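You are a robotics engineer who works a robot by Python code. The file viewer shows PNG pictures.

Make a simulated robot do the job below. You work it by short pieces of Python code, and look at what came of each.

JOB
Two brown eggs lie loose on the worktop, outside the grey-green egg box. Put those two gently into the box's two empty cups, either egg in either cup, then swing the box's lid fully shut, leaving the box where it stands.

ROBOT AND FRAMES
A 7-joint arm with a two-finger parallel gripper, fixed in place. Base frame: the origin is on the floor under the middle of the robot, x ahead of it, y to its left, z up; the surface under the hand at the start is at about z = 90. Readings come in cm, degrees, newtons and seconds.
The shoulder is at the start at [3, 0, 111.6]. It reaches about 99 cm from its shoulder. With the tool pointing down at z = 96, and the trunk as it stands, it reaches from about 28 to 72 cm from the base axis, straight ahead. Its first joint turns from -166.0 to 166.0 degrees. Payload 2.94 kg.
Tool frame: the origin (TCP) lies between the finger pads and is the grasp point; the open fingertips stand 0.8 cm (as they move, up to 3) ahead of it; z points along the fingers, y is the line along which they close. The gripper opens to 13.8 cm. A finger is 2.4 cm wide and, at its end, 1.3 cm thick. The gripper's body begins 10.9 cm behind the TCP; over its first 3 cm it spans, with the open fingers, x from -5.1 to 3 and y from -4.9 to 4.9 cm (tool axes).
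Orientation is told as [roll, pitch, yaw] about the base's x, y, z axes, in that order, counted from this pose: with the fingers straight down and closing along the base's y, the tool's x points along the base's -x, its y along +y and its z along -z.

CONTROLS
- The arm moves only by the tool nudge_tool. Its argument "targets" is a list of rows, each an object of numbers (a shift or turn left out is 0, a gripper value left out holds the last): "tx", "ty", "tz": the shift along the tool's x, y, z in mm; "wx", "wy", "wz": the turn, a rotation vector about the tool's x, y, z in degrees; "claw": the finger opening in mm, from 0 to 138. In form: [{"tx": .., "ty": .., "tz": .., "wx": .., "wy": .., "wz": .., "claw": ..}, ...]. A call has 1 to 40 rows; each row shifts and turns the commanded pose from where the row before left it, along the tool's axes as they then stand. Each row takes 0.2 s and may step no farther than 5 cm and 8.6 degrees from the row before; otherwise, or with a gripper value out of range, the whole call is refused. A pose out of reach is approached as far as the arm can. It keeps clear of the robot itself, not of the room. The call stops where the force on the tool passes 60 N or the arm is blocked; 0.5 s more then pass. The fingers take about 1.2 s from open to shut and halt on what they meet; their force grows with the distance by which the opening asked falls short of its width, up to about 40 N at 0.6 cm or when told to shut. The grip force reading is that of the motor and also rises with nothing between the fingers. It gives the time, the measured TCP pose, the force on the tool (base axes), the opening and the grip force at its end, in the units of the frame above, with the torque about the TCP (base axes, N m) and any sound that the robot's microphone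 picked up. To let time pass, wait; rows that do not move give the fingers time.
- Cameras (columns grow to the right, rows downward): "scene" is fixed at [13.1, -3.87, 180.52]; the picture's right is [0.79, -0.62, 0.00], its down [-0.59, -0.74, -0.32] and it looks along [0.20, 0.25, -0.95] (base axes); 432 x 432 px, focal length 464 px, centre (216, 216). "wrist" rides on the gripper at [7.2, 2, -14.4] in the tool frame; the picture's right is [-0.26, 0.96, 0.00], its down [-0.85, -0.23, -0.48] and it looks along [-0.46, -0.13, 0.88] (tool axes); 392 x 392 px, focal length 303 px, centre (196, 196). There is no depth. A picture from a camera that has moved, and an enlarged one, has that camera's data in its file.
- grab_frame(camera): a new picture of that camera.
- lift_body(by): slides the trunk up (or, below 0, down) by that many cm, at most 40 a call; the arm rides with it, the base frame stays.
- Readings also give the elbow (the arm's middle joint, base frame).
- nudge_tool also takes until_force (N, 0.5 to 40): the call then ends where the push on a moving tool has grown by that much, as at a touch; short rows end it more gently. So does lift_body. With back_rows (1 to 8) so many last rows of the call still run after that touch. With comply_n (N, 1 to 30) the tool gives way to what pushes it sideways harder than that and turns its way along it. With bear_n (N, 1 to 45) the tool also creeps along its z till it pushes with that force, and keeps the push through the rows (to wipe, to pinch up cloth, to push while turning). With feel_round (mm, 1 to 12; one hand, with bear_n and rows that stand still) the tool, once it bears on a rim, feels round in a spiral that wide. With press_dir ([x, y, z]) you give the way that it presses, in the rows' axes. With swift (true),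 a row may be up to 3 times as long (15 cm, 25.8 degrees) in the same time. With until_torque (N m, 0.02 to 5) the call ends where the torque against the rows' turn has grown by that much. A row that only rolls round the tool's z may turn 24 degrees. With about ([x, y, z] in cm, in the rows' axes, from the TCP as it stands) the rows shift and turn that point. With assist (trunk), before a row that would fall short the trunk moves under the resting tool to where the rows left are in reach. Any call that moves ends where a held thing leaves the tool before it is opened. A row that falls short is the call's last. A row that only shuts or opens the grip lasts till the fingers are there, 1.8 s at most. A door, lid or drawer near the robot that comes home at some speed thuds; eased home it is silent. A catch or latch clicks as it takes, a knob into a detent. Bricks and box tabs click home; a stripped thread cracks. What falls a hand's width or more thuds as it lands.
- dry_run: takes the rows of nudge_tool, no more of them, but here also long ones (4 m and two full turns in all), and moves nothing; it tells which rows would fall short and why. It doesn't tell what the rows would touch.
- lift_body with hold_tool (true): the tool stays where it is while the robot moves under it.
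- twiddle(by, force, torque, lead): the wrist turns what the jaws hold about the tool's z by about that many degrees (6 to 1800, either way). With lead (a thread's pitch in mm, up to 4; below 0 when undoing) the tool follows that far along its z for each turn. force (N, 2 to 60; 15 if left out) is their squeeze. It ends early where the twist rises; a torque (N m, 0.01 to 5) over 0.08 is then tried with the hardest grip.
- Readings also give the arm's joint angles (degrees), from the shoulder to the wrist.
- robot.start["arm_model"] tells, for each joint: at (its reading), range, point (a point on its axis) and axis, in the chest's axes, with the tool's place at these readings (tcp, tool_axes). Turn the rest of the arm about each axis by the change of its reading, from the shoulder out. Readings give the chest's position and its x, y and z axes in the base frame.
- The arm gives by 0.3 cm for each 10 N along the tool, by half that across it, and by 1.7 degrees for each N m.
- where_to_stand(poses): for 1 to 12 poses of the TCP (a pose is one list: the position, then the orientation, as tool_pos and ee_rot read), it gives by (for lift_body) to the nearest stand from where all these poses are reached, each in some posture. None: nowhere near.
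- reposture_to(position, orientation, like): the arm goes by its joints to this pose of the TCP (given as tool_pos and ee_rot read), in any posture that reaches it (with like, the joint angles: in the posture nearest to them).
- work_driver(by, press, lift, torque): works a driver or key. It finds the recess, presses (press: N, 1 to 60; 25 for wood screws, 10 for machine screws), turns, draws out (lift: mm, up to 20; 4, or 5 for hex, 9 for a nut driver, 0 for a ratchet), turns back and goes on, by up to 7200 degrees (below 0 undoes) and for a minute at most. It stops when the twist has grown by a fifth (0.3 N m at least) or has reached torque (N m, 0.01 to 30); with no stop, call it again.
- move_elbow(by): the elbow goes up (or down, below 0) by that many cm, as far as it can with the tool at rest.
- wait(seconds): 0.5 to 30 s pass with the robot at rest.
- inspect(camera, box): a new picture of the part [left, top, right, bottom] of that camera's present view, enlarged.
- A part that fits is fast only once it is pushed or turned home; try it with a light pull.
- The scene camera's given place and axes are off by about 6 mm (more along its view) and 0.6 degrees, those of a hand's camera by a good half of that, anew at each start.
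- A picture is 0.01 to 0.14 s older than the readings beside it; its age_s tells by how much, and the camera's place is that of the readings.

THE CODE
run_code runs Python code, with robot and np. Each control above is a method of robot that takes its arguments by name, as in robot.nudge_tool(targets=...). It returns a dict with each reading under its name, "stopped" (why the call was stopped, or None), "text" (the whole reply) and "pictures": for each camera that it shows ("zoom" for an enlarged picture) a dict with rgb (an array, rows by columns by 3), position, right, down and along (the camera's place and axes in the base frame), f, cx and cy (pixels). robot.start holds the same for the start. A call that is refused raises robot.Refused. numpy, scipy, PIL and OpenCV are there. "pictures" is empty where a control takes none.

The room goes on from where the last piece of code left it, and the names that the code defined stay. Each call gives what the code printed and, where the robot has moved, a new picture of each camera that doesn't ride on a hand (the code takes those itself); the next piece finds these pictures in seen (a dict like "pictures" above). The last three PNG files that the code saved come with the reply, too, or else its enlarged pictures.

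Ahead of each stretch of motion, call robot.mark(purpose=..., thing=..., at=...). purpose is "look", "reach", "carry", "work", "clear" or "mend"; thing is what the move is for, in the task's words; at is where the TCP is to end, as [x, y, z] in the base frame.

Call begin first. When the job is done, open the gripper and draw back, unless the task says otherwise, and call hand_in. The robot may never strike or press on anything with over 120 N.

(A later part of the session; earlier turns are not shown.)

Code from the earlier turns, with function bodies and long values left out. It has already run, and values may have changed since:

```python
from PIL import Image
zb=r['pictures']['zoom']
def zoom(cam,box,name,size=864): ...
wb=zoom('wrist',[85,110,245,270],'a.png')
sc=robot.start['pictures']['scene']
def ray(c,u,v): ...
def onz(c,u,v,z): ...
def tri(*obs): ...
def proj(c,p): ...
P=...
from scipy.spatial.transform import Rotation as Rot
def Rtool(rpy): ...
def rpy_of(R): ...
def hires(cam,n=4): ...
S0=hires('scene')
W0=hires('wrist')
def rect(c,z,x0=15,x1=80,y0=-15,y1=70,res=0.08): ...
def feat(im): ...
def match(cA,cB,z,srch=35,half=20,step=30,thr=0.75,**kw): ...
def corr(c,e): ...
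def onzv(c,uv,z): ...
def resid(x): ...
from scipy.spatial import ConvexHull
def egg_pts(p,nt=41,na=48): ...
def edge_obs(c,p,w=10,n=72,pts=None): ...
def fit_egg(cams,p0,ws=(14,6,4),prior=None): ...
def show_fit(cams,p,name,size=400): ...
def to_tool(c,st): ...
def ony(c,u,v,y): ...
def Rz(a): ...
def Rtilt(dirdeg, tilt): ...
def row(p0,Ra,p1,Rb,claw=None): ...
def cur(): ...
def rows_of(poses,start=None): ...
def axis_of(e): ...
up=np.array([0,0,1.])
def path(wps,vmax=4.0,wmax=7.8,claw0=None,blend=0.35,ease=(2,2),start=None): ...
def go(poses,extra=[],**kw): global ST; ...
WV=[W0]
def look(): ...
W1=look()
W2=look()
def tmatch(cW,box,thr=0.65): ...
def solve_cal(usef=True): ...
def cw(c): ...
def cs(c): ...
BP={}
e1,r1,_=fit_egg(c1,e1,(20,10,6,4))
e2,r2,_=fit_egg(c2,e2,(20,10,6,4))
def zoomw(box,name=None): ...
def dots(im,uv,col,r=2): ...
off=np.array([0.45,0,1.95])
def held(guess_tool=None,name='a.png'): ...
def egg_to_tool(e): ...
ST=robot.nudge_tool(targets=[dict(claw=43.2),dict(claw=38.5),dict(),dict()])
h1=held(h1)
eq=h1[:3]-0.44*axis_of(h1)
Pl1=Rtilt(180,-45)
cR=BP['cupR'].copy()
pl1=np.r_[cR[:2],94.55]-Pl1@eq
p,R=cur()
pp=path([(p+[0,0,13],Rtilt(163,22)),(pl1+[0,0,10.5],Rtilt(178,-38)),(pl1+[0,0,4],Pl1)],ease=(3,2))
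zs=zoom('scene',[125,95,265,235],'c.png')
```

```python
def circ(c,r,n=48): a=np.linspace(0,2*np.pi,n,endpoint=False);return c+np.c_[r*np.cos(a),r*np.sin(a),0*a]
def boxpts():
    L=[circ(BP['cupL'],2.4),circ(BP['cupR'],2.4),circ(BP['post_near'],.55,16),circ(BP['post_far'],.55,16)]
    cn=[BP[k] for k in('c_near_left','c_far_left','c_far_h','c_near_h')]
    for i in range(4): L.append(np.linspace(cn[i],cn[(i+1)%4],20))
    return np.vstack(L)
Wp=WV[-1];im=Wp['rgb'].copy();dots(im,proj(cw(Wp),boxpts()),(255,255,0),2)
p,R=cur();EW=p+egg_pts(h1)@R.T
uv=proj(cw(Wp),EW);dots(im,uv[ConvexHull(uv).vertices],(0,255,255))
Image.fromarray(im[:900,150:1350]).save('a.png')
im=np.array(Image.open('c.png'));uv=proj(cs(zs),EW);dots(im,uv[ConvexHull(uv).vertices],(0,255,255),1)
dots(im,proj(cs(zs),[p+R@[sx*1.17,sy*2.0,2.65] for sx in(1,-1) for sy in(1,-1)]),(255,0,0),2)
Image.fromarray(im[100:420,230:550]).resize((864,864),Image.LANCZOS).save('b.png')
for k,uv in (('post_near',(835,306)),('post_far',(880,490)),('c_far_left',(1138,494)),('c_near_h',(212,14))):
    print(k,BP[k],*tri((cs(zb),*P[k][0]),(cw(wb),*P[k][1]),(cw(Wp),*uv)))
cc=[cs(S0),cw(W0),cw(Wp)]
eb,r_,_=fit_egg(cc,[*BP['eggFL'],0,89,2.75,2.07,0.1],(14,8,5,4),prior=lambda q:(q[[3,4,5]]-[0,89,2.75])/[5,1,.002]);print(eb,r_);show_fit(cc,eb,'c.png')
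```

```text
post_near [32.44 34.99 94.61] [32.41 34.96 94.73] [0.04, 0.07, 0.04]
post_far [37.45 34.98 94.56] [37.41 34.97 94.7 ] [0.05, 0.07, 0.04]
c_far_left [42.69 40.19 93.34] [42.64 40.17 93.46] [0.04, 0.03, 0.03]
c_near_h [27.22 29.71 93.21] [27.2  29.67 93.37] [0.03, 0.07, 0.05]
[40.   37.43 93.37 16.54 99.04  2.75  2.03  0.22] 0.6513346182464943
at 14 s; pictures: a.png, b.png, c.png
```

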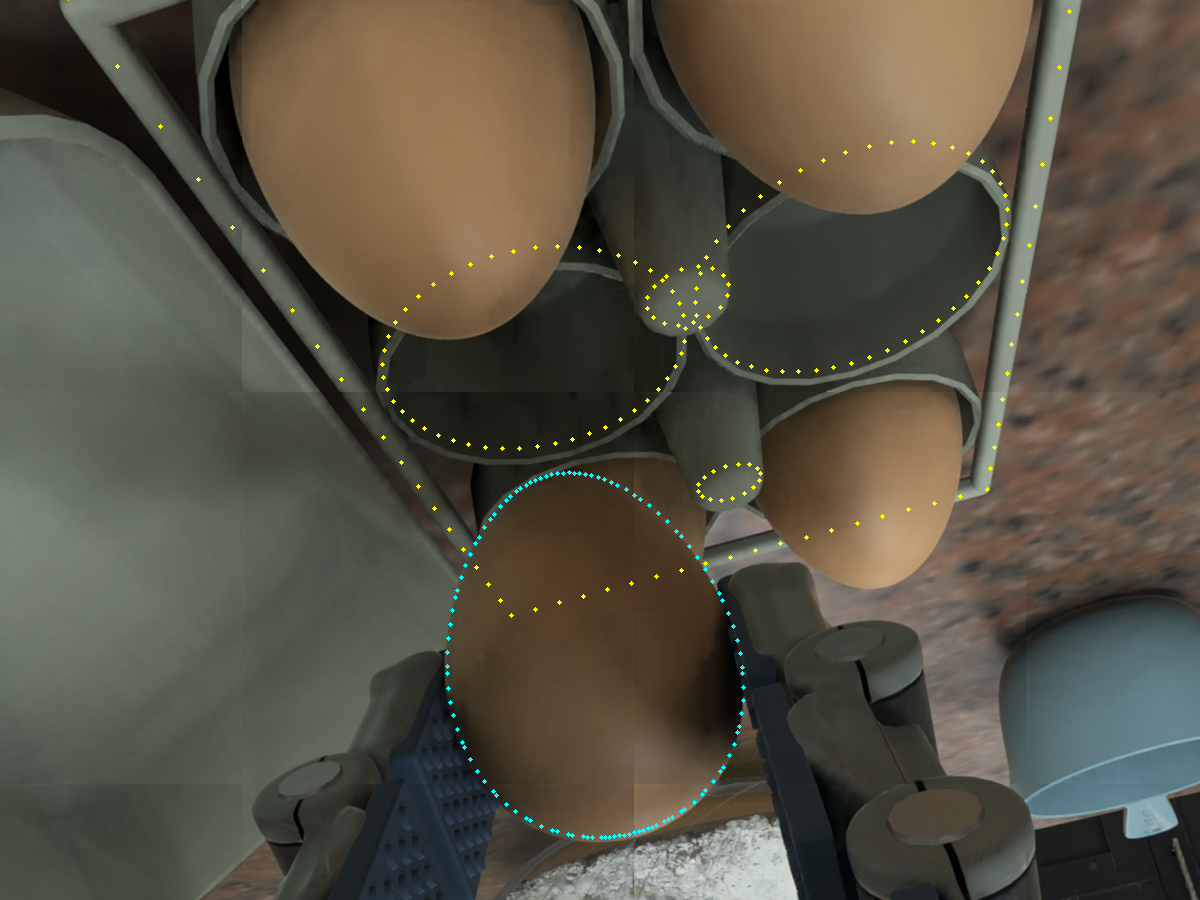

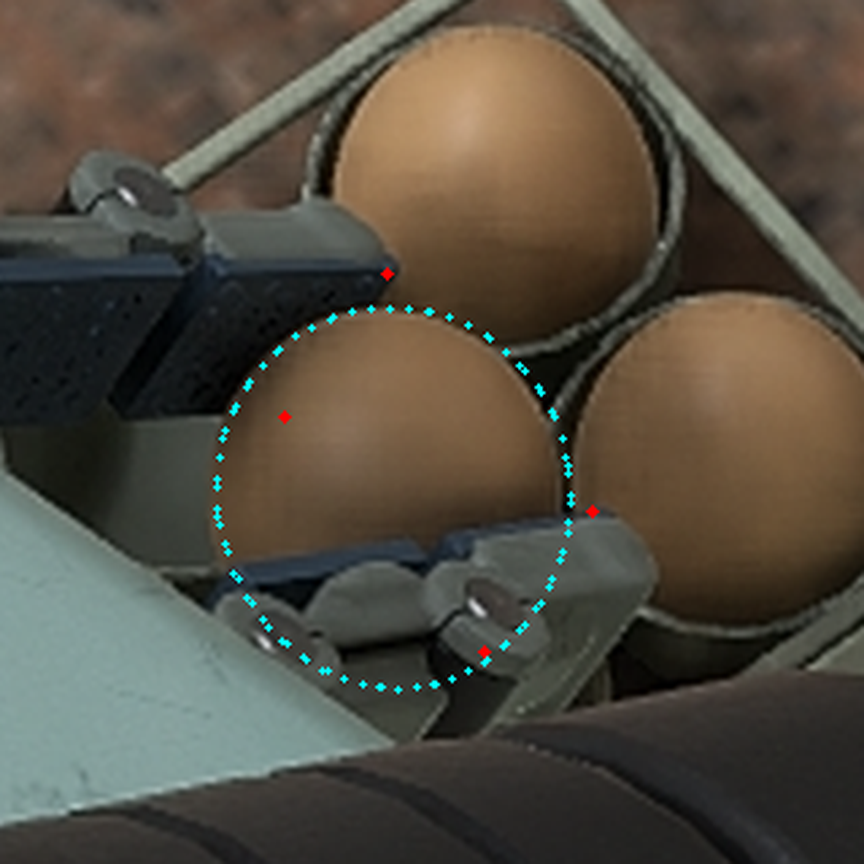

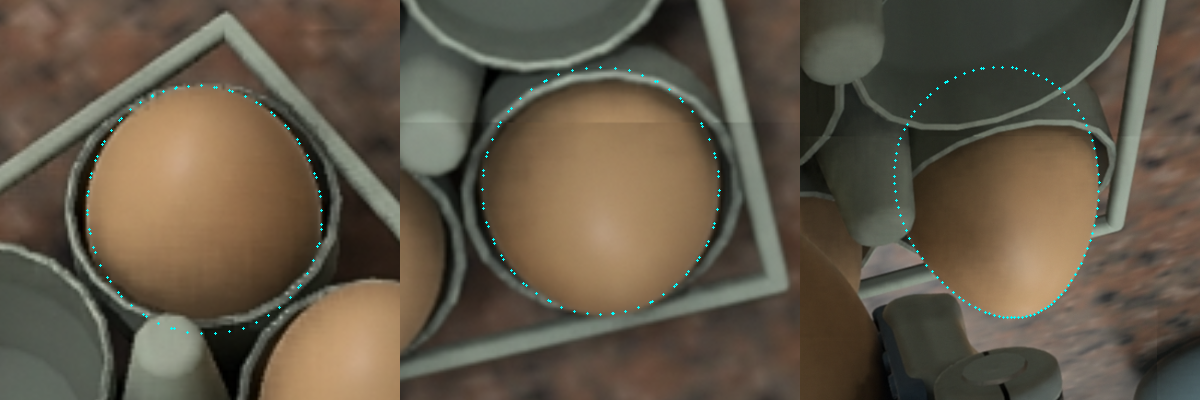

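```python
pl1=np.array([33.87,32.5,96.3])
robot.mark(purpose='carry',thing='near brown egg',at=pl1.tolist())
go(path([(pl1,Pl1)],vmax=0.5,ease=(0,4)),until_force=3)
Wq=look();im=Wq['rgb'].copy();dots(im,proj(cw(Wq),boxpts()+[-0.04,-0.02,0.17]),(255,255,0),1)
p,R=cur();uv=proj(cw(Wq),p+egg_pts(h1)@R.T);dots(im,uv[ConvexHull(uv).vertices],(0,255,255),1)
Image.fromarray(im[200:1100,200:1350]).save('a.png')
zs=zoom('scene',[145,115,225,195],'b.png')
```

```text
time_s: 17.1
tool_pos: [33.87, 32.39, 96.48]
ee_rot: [-0.3, -45.2, 0.5]
wrist_force: [0.8, 0.9, -0.5]
wrist_torque: [0.02, -0.01, 0.02]
grip_width: 4.01
gripper_force: 4.4
joint angles: [-18.9, 31.6, 59.0, 132.8, -90.8, 67.7, 140.5]
elbow: [21.25, 9.42, 141.17]
joints allow a turn about the tool's z of: [30.0, -310.0]
trunk travel left (down, up): [-33.6, 11.8]
chest position: [0.1, -0.01, 111.61]
chest axes: [[1.0, 0.0, 0.0], [0.0, 1.0, -0.0001], [0.0, 0.0001, 1.0]]
stopped in row 10: the force on the tool changed by as much as was asked; the commanded pose now lies on the row's line, as far along as the tool got
at 17 s; pictures: scene, a.png, b.png
```

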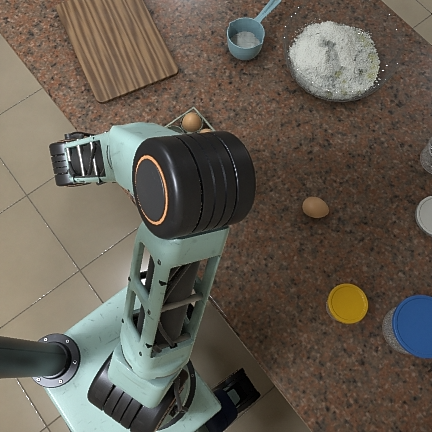

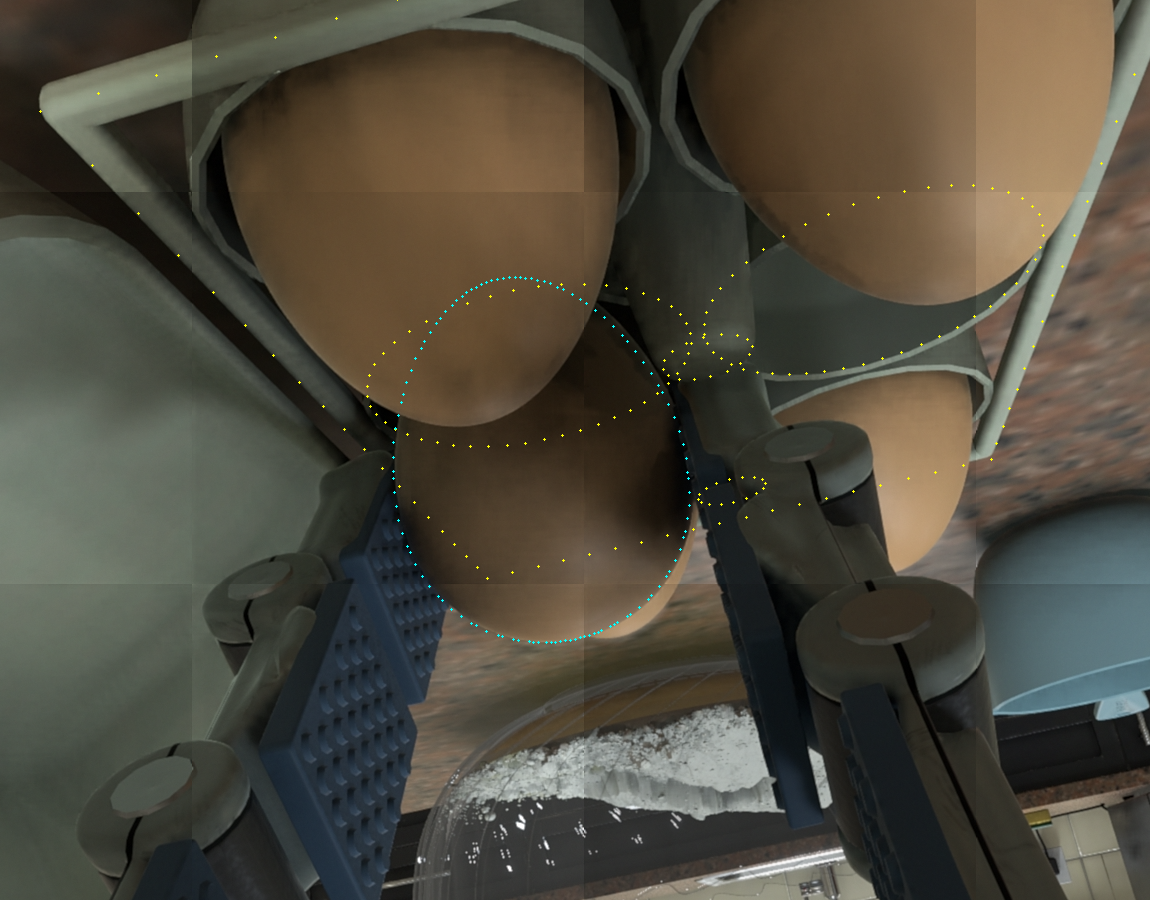

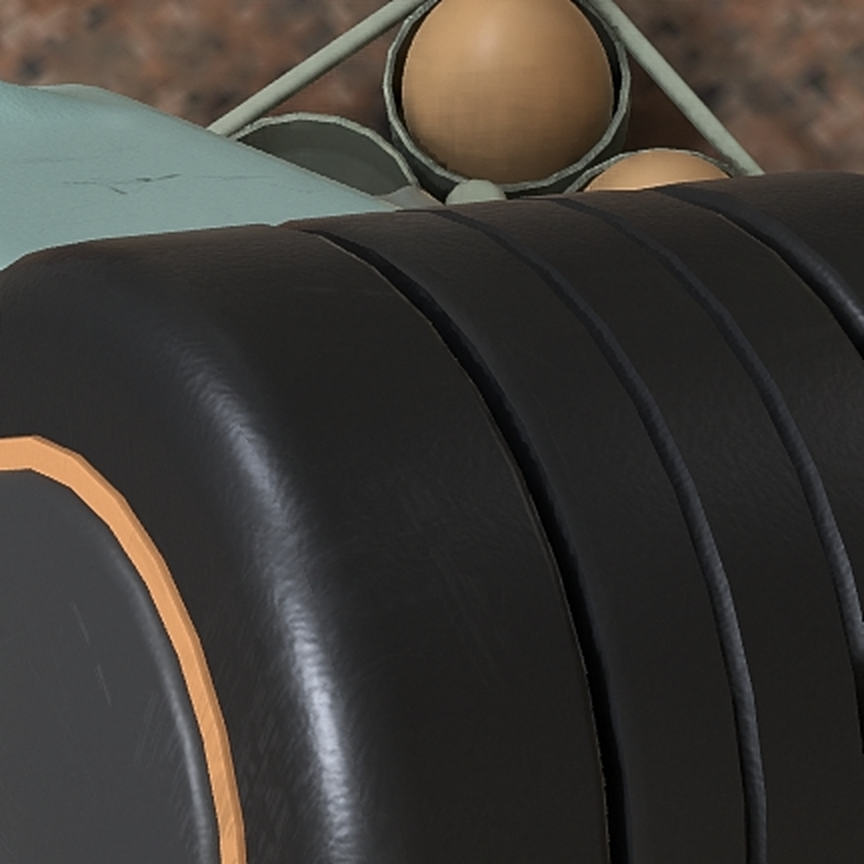

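```python
p,R=cur()
robot.mark(purpose='clear',thing='near brown egg',at=(p+[-1,0,6]).tolist())
pp=[(p,R,42),(p+[0,0,0.1],R,47),(p+[0,0,0.2],R,47)]+path([(p+[-1,0,6],R,55)],claw0=47,vmax=3,start=(p+[0,0,0.2],R),ease=(2,1))
go(pp)
Wr=look();Image.fromarray(Wr['rgb'][0:900,200:1350]).save('a.png')
zs=zoom('scene',[125,95,235,205],'b.png')
```

```text
time_s: 19.0
tool_pos: [32.91, 32.48, 102.55]
ee_rot: [-0.5, -45.1, 0.7]
wrist_force: [0.6, -0.5, -0.4]
wrist_torque: [-0.02, -0.03, -0.03]
grip_width: 5.4
gripper_force: 0.2
joint angles: [-12.3, 20.4, 66.5, 131.2, -78.9, 63.9, 129.8]
elbow: [15.49, 5.92, 144.88]
joints allow a turn about the tool's z of: [40.0, -300.0]
trunk travel left (down, up): [-33.6, 11.8]
chest position: [0.11, -0.01, 111.61]
chest axes: [[1.0, 0.0, -0.0001], [0.0, 1.0, -0.0001], [0.0001, 0.0001, 1.0]]
at 19 s; pictures: scene, a.png, b.png
```

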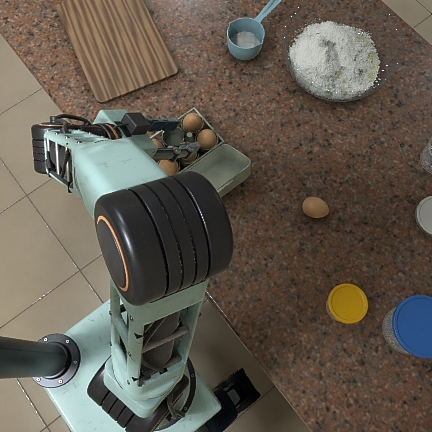

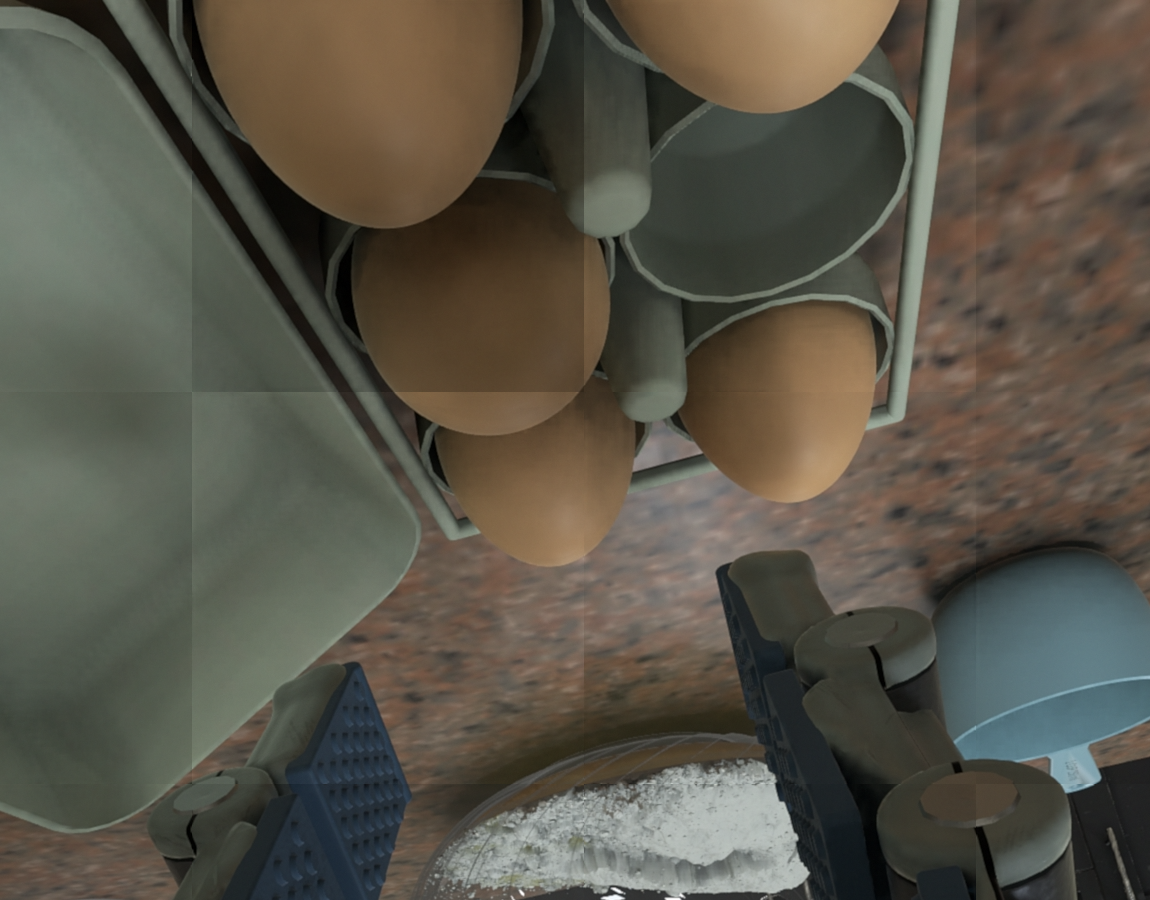

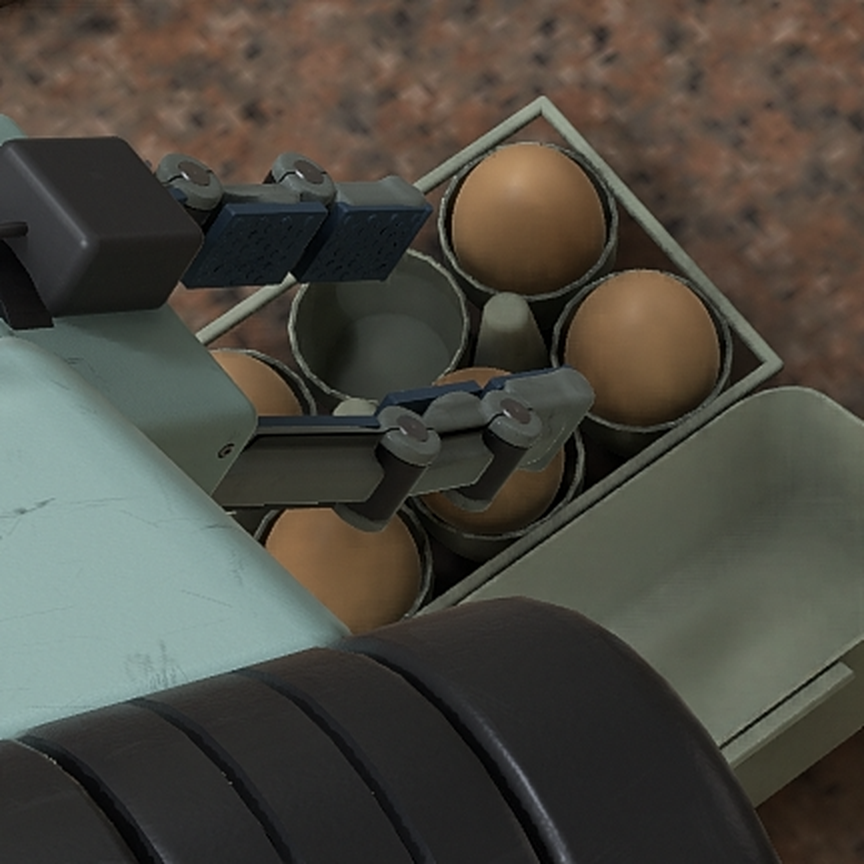

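```python
es,r_,_=fit_egg([cw(Wr)],[34.93,32.47,93.2,0,-89,2.75,2.07,0.17],(14,8,5,4),prior=lambda q:(q[[0,3,4,5,6,7]]-[34.93,0,-89,2.75,2.07,.17])/[.02,1,1,.002,.002,.002]);print('seated',es,r_)
from scipy.spatial import cKDTree
# height map of the box
gx,gy=np.meshgrid(np.arange(20,50,0.05),np.arange(22,50,0.05),indexing='ij');Hm=np.full(gx.shape,90.0)
Hm[(gx>27.2)&(gx<42.7)&(gy>29.2)&(gy<40.25)]=93.55
th=np.linspace(0,np.pi,400)
def add_egg(cx,cy,cz,up_):
    t=np.cos(th);r=2.07*np.sin(th)*(1-0.17*up_*t)+0.1;i=r.argmax();d=np.hypot(gx-cx,gy-cy)
    np.maximum(Hm,np.interp(d,r[:i],cz+2.75*t[:i],right=0),out=Hm)
for cx in(29.9,39.98):
    for cy in(32.47,37.47): add_egg(cx,cy,93.3,1)
add_egg(34.93,32.47,93.3,-1)
for cx in(32.42,37.42): np.maximum(Hm,np.interp(np.hypot(gx-cx,gy-34.97),[0,0.7,1.2],[94.78,94.78,92.5],right=0),out=Hm)
def finger_pts(g0=4.0,g1=4.6):
    L=[]
    for z0,z1,t,w in((-0.3,2.7,1.35,1.2),(-2.3,-0.3,2.3,1.35),(-8,-2.3,2.8,1.5)):
        X,Y,Z=np.meshgrid(np.linspace(-w,w,13),np.linspace(g0/2,g1/2+t,10),np.linspace(z0,z1,13));q=np.c_[X.ravel(),Y.ravel(),Z.ravel()]
        q=q[(abs(q[:,0])>w-.01)|(q[:,2]>z1-.01)|(q[:,1]>g1/2+t-.01)];L+=[q,q*[1,-1,1]]
    return np.vstack(L)
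FP=finger_pts();eq0=np.array([0.45,0,2.0]);cupL=np.array([34.92,37.47])
def lowest(R,dxy=(0,0)):
    q=(FP-eq0)@R.T;i=np.clip(((q[:,0]+cupL[0]+dxy[0]-20)/.05).round().astype(int),0,gx.shape[0]-1);j=np.clip(((q[:,1]+cupL[1]+dxy[1]-22)/.05).round().astype(int),0,gx.shape[1]-1)
    return (Hm[i,j]-q[:,2]).max()
def Rplace(d,t,ro): return Rot.from_rotvec(np.radians(ro)*np.array([np.cos(np.radians(d)),np.sin(np.radians(d)),0])).as_matrix()@Rtilt(d,-t)
ds=np.arange(-90,91,10);print('     ',ds)
for t in(30,42,55):
    for ro in(-15,0,15):
        print(t,ro,np.round([lowest(Rplace(d,t,ro),(0,0.1))-93.7 for d in ds],1))
```

```text
seated [ 34.93  32.4   93.09  -0.01 -89.07   2.75   2.09   0.17] 0.41190804146360893
      [-90 -80 -70 -60 -50 -40 -30 -20 -10   0  10  20  30  40  50  60  70  80  90]
30 -15 [2.8 2.7 2.3 1.8 1.7 1.7 1.7 1.6 1.9 1.9 1.6 1.6 1.6 1.7 2.1 2.6 2.7 2.7 2.8]
30 0 [2.6 2.4 1.9 2.1 2.1 2.1 1.8 2.3 2.8 2.8 2.5 2.2 2.1 2.1 2.1 1.7 1.9 2.4 2.5]
30 15 [2.8 2.7 2.7 3.  3.  3.  2.7 2.9 3.3 3.3 3.1 3.  3.  3.  2.9 2.6 2.4 2.8 2.7]
42 -15 [2.8 2.6 2.4 2.4 1.8 1.8 1.7 1.6 1.9 2.  1.8 1.6 1.7 1.8 1.8 2.2 2.5 2.7 2.9]
42 0 [2.6 2.3 1.8 1.8 2.1 2.1 1.8 2.2 2.7 2.9 2.6 2.1 1.9 2.1 2.1 1.7 1.8 2.4 2.6]
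42 15 [2.9 2.7 2.6 2.7 3.  3.  2.8 2.9 3.2 3.3 3.1 2.8 2.8 3.  3.  2.6 2.5 2.7 2.8]
55 -15 [2.8 2.6 2.9 2.9 2.5 1.9 1.7 1.6 1.7 2.  1.9 1.6 1.7 1.8 1.8 1.8 2.3 2.7 2.9]
55 0 [2.6 2.5 1.8 1.8 2.1 2.1 2.1 2.2 2.6 2.9 2.8 2.2 1.8 2.1 2.1 1.8 1.9 2.4 2.6]
55 15 [2.9 2.8 2.4 2.6 3.  3.  3.  3.  3.1 3.3 3.2 2.8 2.7 3.  3.  3.  2.8 2.6 2.8]
at 19 s; pictures: none, as the robot has not moved
```

```python
ds=np.arange(-50,-9,5);print('     ',ds)
for t in(38,43):
    for ro in(-12,-9,-6): print(t,ro,np.round([lowest(Rplace(d,t,ro),(0,0.05))-93.55 for d in ds],2))
HG=np.array([34.93,29.55,93.42])
def lid_pts(al):
    a=np.radians(al);u=np.array([0,np.cos(a),np.sin(a)]);n=np.array([0,-np.sin(a),np.cos(a)])
    X,U,N=np.meshgrid(np.linspace(-7.75,7.75,32),np.linspace(0,10.7,22),np.linspace(0,4,9))
    return HG+np.outer(X.ravel(),[1,0,0])+np.outer(U.ravel(),u)+np.outer(N.ravel(),n)
def boxdist(Pw,p,R,lo,hi):
    q=(Pw-p)@R;return np.linalg.norm(np.maximum(np.maximum(np.array(lo)-q,q-np.array(hi)),0),axis=1).min()
def clear(Pw,p,R):
    return [round(float(boxdist(Pw,p,R,*b)),1) for b in(([-1.5,-5.5,-11],[1.5,5.5,2.7]),([-5.1,-4.9,-30],[4,4.9,-10.9]),([3,-2,-19],[10,6,-12]))]
LP=lid_pts(151)
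E2=e2[:3]-0.44*axis_of(e2);E2[2]=92.0
G2=Rtilt(e2[3],40);g2=E2-G2@off;pre2=g2-5*G2[:,2]+2*up
p,R=cur()
pp2=path([(np.array([38.5,23,110.]),Rtilt(238,-2),57),(pre2,G2,60)],claw0=55,blend=0.5,ease=(1,2));print(len(pp2),g2)
for q in pp2[::2]+[(g2,G2)]: print(q[0],clear(LP,q[0],q[1]))
Pl2=Rplace(-30,42,-9);pl2=np.r_[cupL,95.3]-Pl2@eq0;print(pl2,clear(LP,pl2,Pl2),pl2+Pl2@[7.2,2,-14.4],pl2+Pl2@[0,0,-27])
print(robot.dry_run(targets=rows_of(pp2+[(g2,G2),(g2+[0,0,13],Rtilt(-52,22)),(pl2+10*up,Rplace(-32,36,-8)),(pl2+4*up,Pl2),(pl2,Pl2)]))['text'])
```

```text
[-50 -45 -40 -35 -30 -25 -20 -15 -10]
38 -12 [1.75 1.75 1.75 1.75 1.71 1.67 1.81 2.08 2.29]
38 -9 [1.77 1.77 1.77 1.62 1.51 1.55 1.94 2.28 2.45]
38 -6 [1.93 1.93 1.93 1.79 1.56 1.75 2.14 2.48 2.66]
43 -12 [1.8  1.76 1.76 1.72 1.68 1.68 1.69 2.03 2.25]
43 -9 [1.78 1.78 1.78 1.73 1.52 1.5  1.85 2.23 2.44]
43 -6 [1.94 1.94 1.94 1.9  1.63 1.7  2.06 2.37 2.6 ]
20 [47.34  8.51 93.2 ]
[ 33.23  31.93 102.98] [4.3, 12.3, 13.6]
[ 34.48  29.82 104.64] [5.0, 13.6, 13.2]
[ 35.68  27.79 106.24] [5.7, 16.4, 15.1]
[ 36.94  25.65 107.45] [6.4, 18.5, 17.9]
[ 38.33  23.32 107.77] [6.6, 19.3, 19.8]
[ 39.79  20.88 107.14] [5.5, 19.1, 20.1]
[ 41.25  18.46 105.66] [3.5, 17.0, 18.7]
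[ 42.67  16.11 103.58] [4.2, 13.2, 16.8]
[ 44.1   13.73 101.37] [5.6, 9.1, 14.9]
[45.36 11.65 99.44] [5.8, 6.1, 12.6]
[47.34  8.51 93.2 ] [4.6, 0.9, 9.0]
[35.93 37.21 97.07] [3.3, 8.1, 5.2] [ 48.38  28.8  103.19] [ 53.14  30.9  116.88]
every row is in reach
at 19 s; pictures: scene
```

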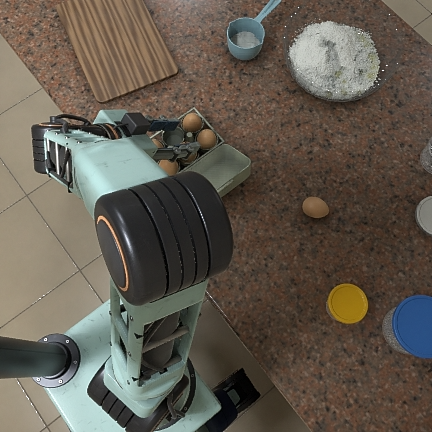

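```python
G2=Rtilt(e2[3],36);g2=E2-G2@off;pre2=g2-4.5*G2[:,2]+1.5*up;print(clear(LP,g2,G2))
robot.mark(purpose='reach',thing='far brown egg',at=g2.tolist())
go(path([(np.array([39.5,21,110.5]),Rtilt(242,0),56),(pre2,G2,59)],claw0=55,blend=0.5,wmax=8.3,ease=(1,2)))
W5=look();c2=[cs(S0),cw(W0),cw(W1),cw(W5)]
show_fit(c2,e2,'a.png')
ee,r_,_=fit_egg([cw(W5)],e2,(20,10,6,4),prior=lambda q:(q[[2,4,5,6,7]]-e2[[2,4,5,6,7]]-[.1,0,0,0,0])/[.01,2,.003,.003,.003]);print(ee,r_)
print(fit_egg(c2,e2,(14,8,5,4))[:2],e2)
Image.fromarray(W5['rgb']).resize((784,784),Image.LANCZOS).save('b.png')
```

```text
[5.5, 1.9, 10.0]
time_s: 23.6
tool_pos: [46.05, 10.65, 98.26]
ee_rot: [-0.5, 35.8, 121.9]
wrist_force: [-0.5, 0.3, -0.6]
wrist_torque: [-0.03, 0.02, 0.05]
grip_width: 5.98
gripper_force: 0.1
joint angles: [23.1, 54.5, 80.9, 117.1, -81.4, 97.0, -34.0]
elbow: [31.67, -8.57, 131.97]
joints allow a turn about the tool's z of: [210.0, -130.0]
trunk travel left (down, up): [-33.6, 11.8]
chest position: [-0.03, 0.08, 111.57]
chest axes: [[1.0, 0.0, 0.0], [0.0, 1.0, -0.0002], [0.0, 0.0002, 1.0]]
[ 48.35   7.02  91.79 -57.37  -7.43   2.75   2.07   0.16] 0.25724826110547383
(array([ 48.42,   6.79,  91.85, -57.95,  -7.69,   2.76,   2.07,   0.18]), np.float64(0.2489185384137187)) [ 48.43   6.79  91.83 -57.61  -7.72   2.75   2.07   0.17]
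at 24 s; pictures: scene, a.png, b.png
```

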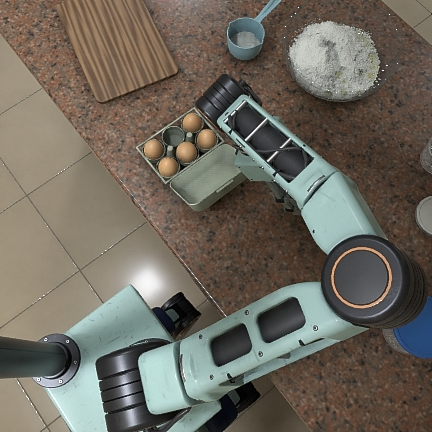

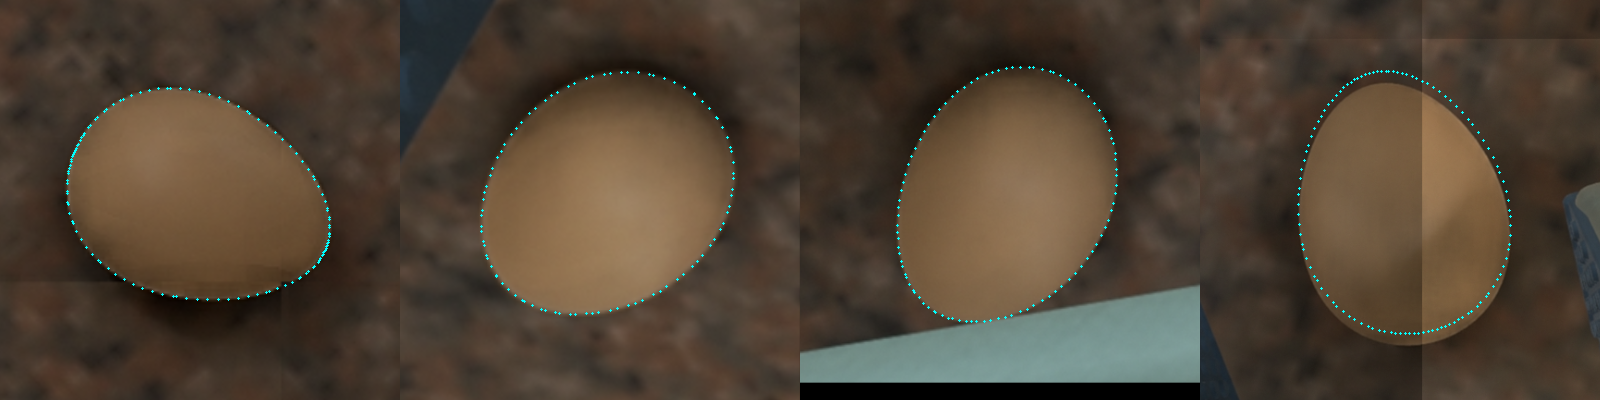

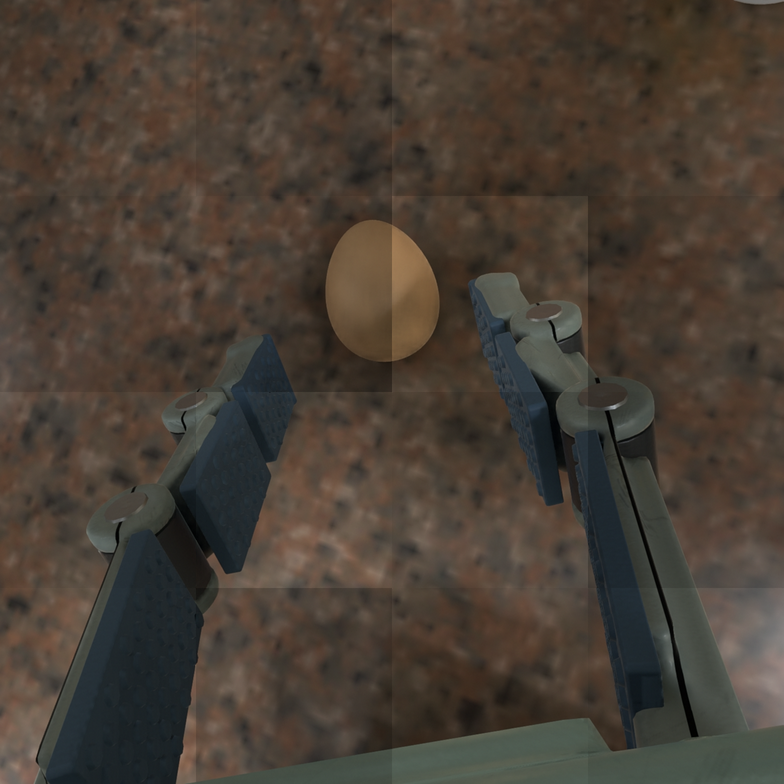

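```python
e2b=ee.copy();E2=e2b[:3]-0.44*axis_of(e2b);E2[2]=91.95
G2=Rtilt(-57.5,36);g2=E2-G2@off
robot.mark(purpose='reach',thing='far brown egg',at=g2.tolist())
go(path([(g2,G2,54)],vmax=2.5,claw0=59,ease=(1,3)))
W6=look()
ee,r_,_=fit_egg([cw(W6)],e2b,(20,10,6,4),prior=lambda q:(q[4:]-e2[4:])/[2,.005,.005,.005]);print(ee,r_)
p,R=cur();print('equator in tool',R.T@(ee[:3]-0.44*axis_of(ee)-p),g2)
show_fit([cw(W6)],ee,'a.png',700)
```

```text
time_s: 24.9
tool_pos: [47.15, 8.64, 93.21]
ee_rot: [-0.1, 36.0, 122.5]
wrist_force: [0.2, -0.1, 0.9]
wrist_torque: [-0.01, -0.01, -0.01]
grip_width: 5.54
gripper_force: 0.1
joint angles: [23.6, 58.7, 75.0, 118.7, -87.8, 93.4, -32.8]
elbow: [32.81, -9.45, 129.64]
joints allow a turn about the tool's z of: [200.0, -130.0]
trunk travel left (down, up): [-33.6, 11.8]
chest position: [-0.02, 0.06, 111.61]
chest axes: [[1.0, 0.0, -0.0002], [0.0, 1.0, 0.0], [0.0002, 0.0, 1.0]]
[ 48.41   7.04  91.77 -57.36  -7.35   2.75   2.07   0.16] 0.24459447733903517
equator in tool [ 0.48 -0.2   2.06] [47.3   8.66 93.26]
at 25 s; pictures: scene, a.png
```

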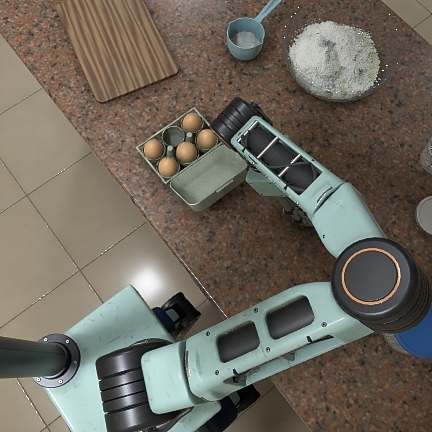

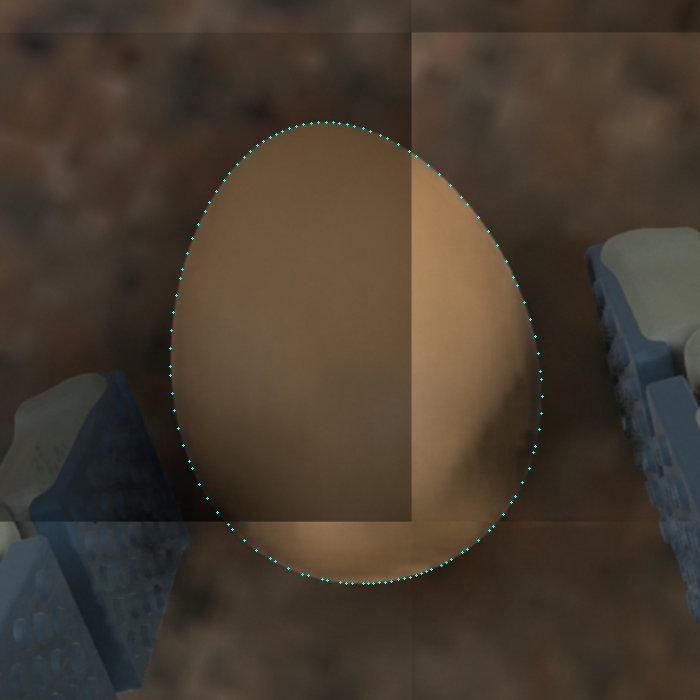

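```python
ST=robot.nudge_tool(targets=[dict(ty=-0.8,claw=49),dict(claw=43.2),dict(claw=38.3),dict(),dict()]);print(ST['text'])
h2=held(egg_to_tool(ee))
```

```text
time_s: 26.7
tool_pos: [47.28, 8.71, 93.35]
ee_rot: [-0.1, 35.8, 122.6]
wrist_force: [-0.1, 1.1, 0.2]
mean force: [0.36, 0.07, -0.02]
wrist_torque: [0.01, 0.03, 0.0]
grip_width: 4.05
gripper_force: 8.2
joint angles: [23.7, 58.5, 75.0, 118.6, -87.7, 93.3, -33.0]
elbow: [32.76, -9.27, 129.58]
joints allow a turn about the tool's z of: [200.0, -130.0]
trunk travel left (down, up): [-33.6, 11.8]
chest position: [-0.03, 0.06, 111.61]
chest axes: [[1.0, 0.0, 0.0], [0.0, 1.0, 0.0], [0.0, 0.0, 1.0]]
egg in tool [ 0.77  0.03  2.39  0.21 42.03  2.75  2.07  0.16] 0.24250131637305117 equator [0.44 0.03 2.09]
at 27 s; pictures: scene, a.png
```

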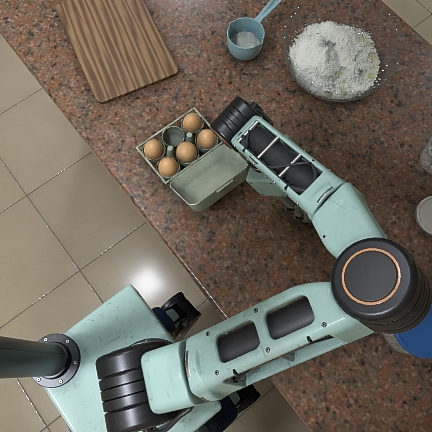

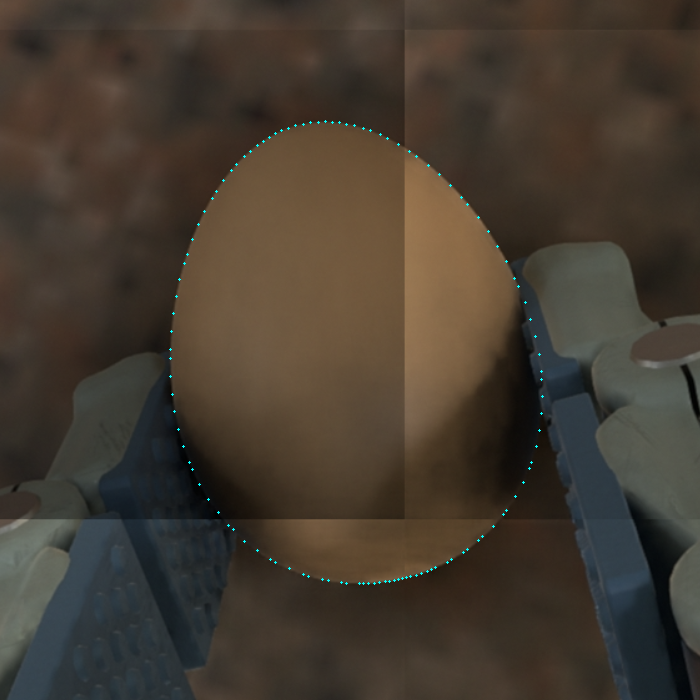

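```python
eq0=np.array([0.48,0,2.0])
Pl2=Rplace(-28,44,-9);zl=lowest(Pl2,(0,0.05));pl2=np.r_[cupL+[0,0.05],zl]-Pl2@eq0;print(zl,pl2)
p,R=cur()
pp=path([(p+[0,0,14],Rtilt(-53,20)),(pl2+[0,0,10],Rplace(-30,37,-8)),(pl2+[0,0,4],Pl2)],ease=(3,2));print(len(pp))
cl=np.array([clear(LP,q[0],q[1])+[np.min(cKDTree(LP).query(q[0]+egg_pts(h2,11,12)@q[1].T)[0])] for q in pp]);print(cl.min(0))
d=robot.dry_run(targets=rows_of(pp+[(pl2,Pl2)]))['text'];print(d)
assert cl.min()>1.8 and d.startswith('every')
robot.mark(purpose='carry',thing='far brown egg',at=pl2.tolist())
go(pp)
Wp2=look();im=Wp2['rgb'].copy();dots(im,proj(cw(Wp2),boxpts()+[-0.04,-0.02,0.17]),(255,255,0),2)
p,R=cur();uv=proj(cw(Wp2),p+egg_pts(h2)@R.T);dots(im,uv[ConvexHull(uv).vertices],(0,255,255),1)
Image.fromarray(im[:1000,100:1400]).save('a.png')
zs=zoom('scene',[130,95,230,195],'b.png');im=np.array(Image.open('b.png'));uv=proj(cs(zs),p+egg_pts(h2)@R.T);dots(im,uv[ConvexHull(uv).vertices],(0,255,255),1);Image.fromarray(im).save('b.png')
```

```text
95.02628161593248 [35.97 37.27 96.78]
15
[5.7  2.5  7.8  3.91]
every row is in reach
time_s: 30.2
tool_pos: [36.06, 37.37, 100.58]
ee_rot: [12.7, -43.5, 143.0]
wrist_force: [-0.3, -0.1, -1.2]
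wrist_torque: [-0.02, -0.01, -0.01]
grip_width: 4.05
gripper_force: 8.5
joint angles: [5.7, 84.8, 96.2, 74.8, -41.3, 96.2, -72.8]
elbow: [38.99, -0.46, 115.41]
joints allow a turn about the tool's z of: [290.0, -110.0]
trunk travel left (down, up): [-33.6, 11.8]
chest position: [-0.02, 0.06, 111.61]
chest axes: [[1.0, 0.0, -0.0001], [0.0, 1.0, 0.0], [0.0001, 0.0, 1.0]]
at 30 s; pictures: scene, a.png, b.png
```

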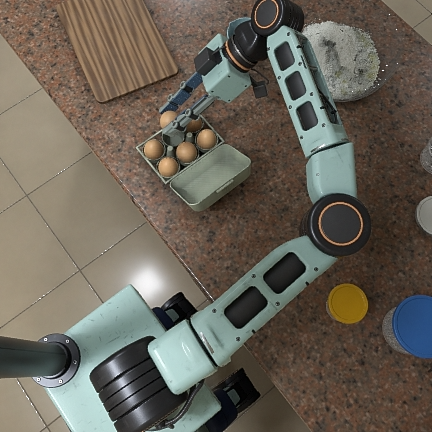

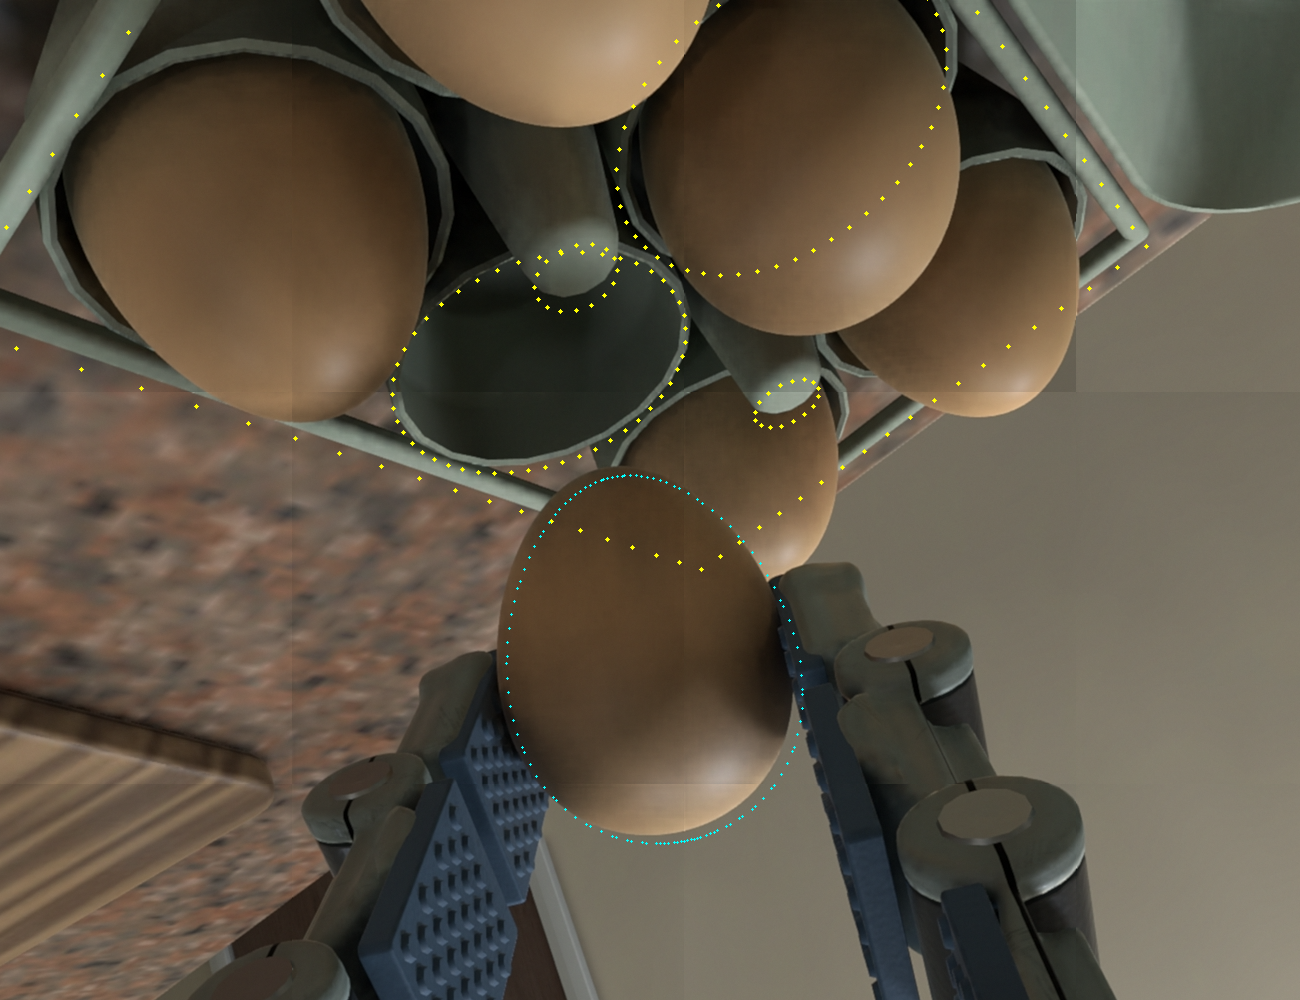

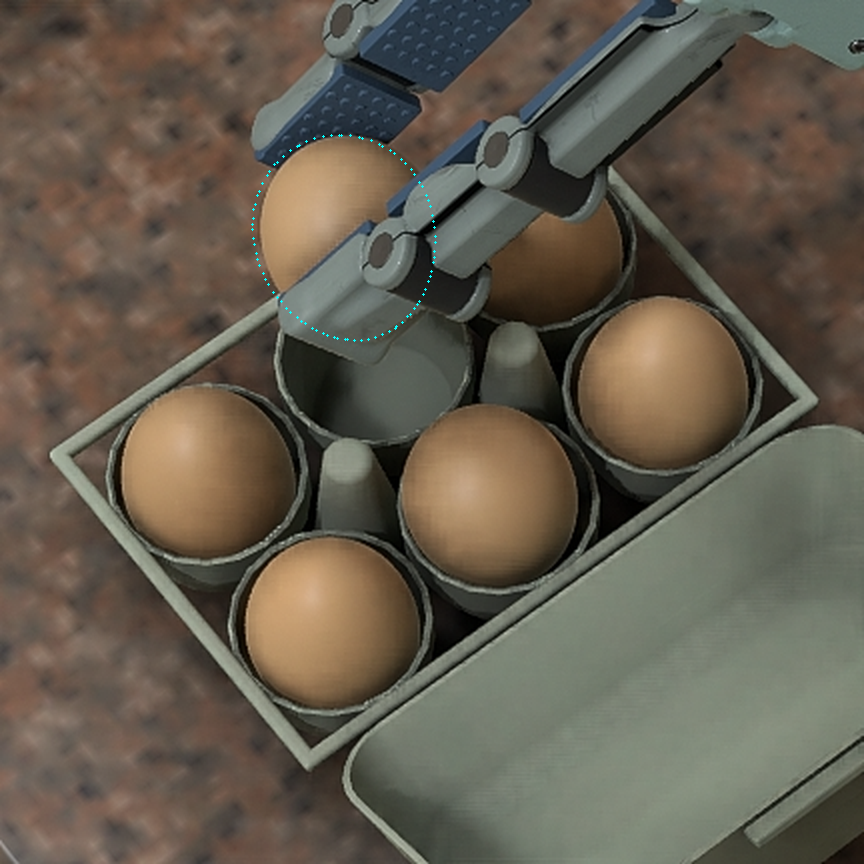

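```python
Sx=hires('scene')
def egg_to_world(h):
    p,R=cur();a=R@axis_of(h);return np.r_[p+R@h[:3],np.degrees(np.arctan2(a[1],a[0])),np.degrees(np.arcsin(a[2])),h[5:]]
ew_=egg_to_world(h2);print(ew_)
ee,r_,_=fit_egg([cw(Wp2),cs(Sx)],ew_+[.1,.08,-.1,0,0,0,0,0],(8,5,4),prior=lambda q:(q[3:]-ew_[3:])/[10,2,.003,.003,.003]);print(ee,r_,'equator',ee[:3]-0.44*axis_of(ee))
p,R=cur();print(R.T@(ee[:3]-0.44*axis_of(ee)-p))
show_fit([cw(Wp2),cs(Sx)],ee,'a.png')
for k,uv in (('post_near',(886,391)),('post_far',(673,258)),('c_near_h',(1249,236))):
    print(k,BP[k],*tri((cs(zb),*P[k][0]),(cw(wb),*P[k][1]),(cw(Wp2),*uv)))
print(rpy_of(Pl2))
print('jar top',tri((cs(sc),697,607),(cw(W2),-10,1520)))
```

```text
[ 34.9   37.55  98.37 -96.13 -79.94   2.75   2.07   0.16]
[ 35.12  37.54  98.26 -67.12 -83.04   2.75   2.07   0.16] 1.034509438420514 equator [35.1  37.59 98.7 ]
[ 0.65 -0.04  2.02]
post_near [32.44 34.99 94.61] [32.43 34.95 94.61] [0.07, 0.04, 0.07]
post_far [37.45 34.98 94.56] [37.46 34.95 94.52] [0.08, 0.03, 0.08]
c_near_h [27.22 29.71 93.21] [27.21 29.65 93.27] [0.04, 0.07, 0.09]
[ 12.42 -43.32 143.41]
jar top (array([ 38.24, -10.77,  95.38]), [1.0, 1.0])
at 30 s; pictures: a.png
```

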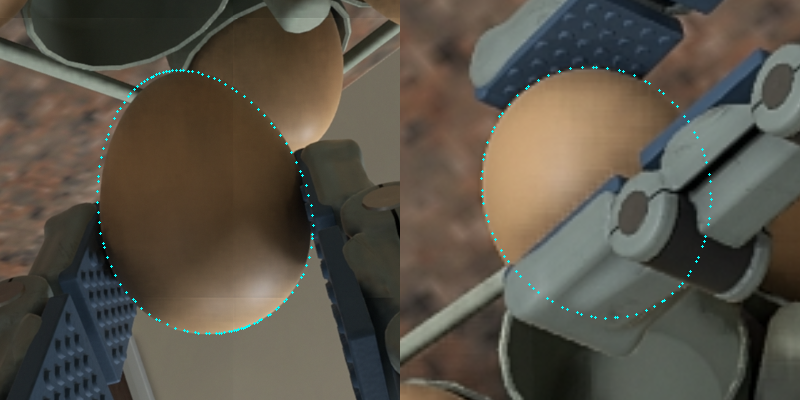

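```python
p,R=cur();t2=p+[-0.1,-0.06,-3.95]
robot.mark(purpose='carry',thing='far brown egg',at=t2.tolist())
go(path([(t2,R)],vmax=0.5,ease=(0,5)),until_force=2.5)
Wq2=look();Image.fromarray(Wq2['rgb'][100:1100,100:1400]).save('a.png')
zs=zoom('scene',[130,95,230,195],'b.png')
```

```text
time_s: 33.0
tool_pos: [35.86, 37.18, 96.77]
ee_rot: [12.6, -43.4, 142.9]
wrist_force: [0.3, 0.2, 0.2]
wrist_torque: [0.02, 0.02, 0.01]
grip_width: 4.05
gripper_force: 7.7
joint angles: [6.6, 87.2, 93.4, 76.9, -43.1, 93.2, -74.7]
elbow: [38.96, -0.9, 113.17]
joints allow a turn about the tool's z of: [290.0, -110.0]
trunk travel left (down, up): [-33.6, 11.8]
chest position: [-0.03, 0.06, 111.61]
chest axes: [[1.0, 0.0, 0.0], [0.0, 1.0, 0.0], [0.0, 0.0, 1.0]]
stopped in row 11: the force on the tool changed by as much as was asked; the commanded pose now lies on the row's line, as far along as the tool got
at 33 s; pictures: scene, a.png, b.png
```

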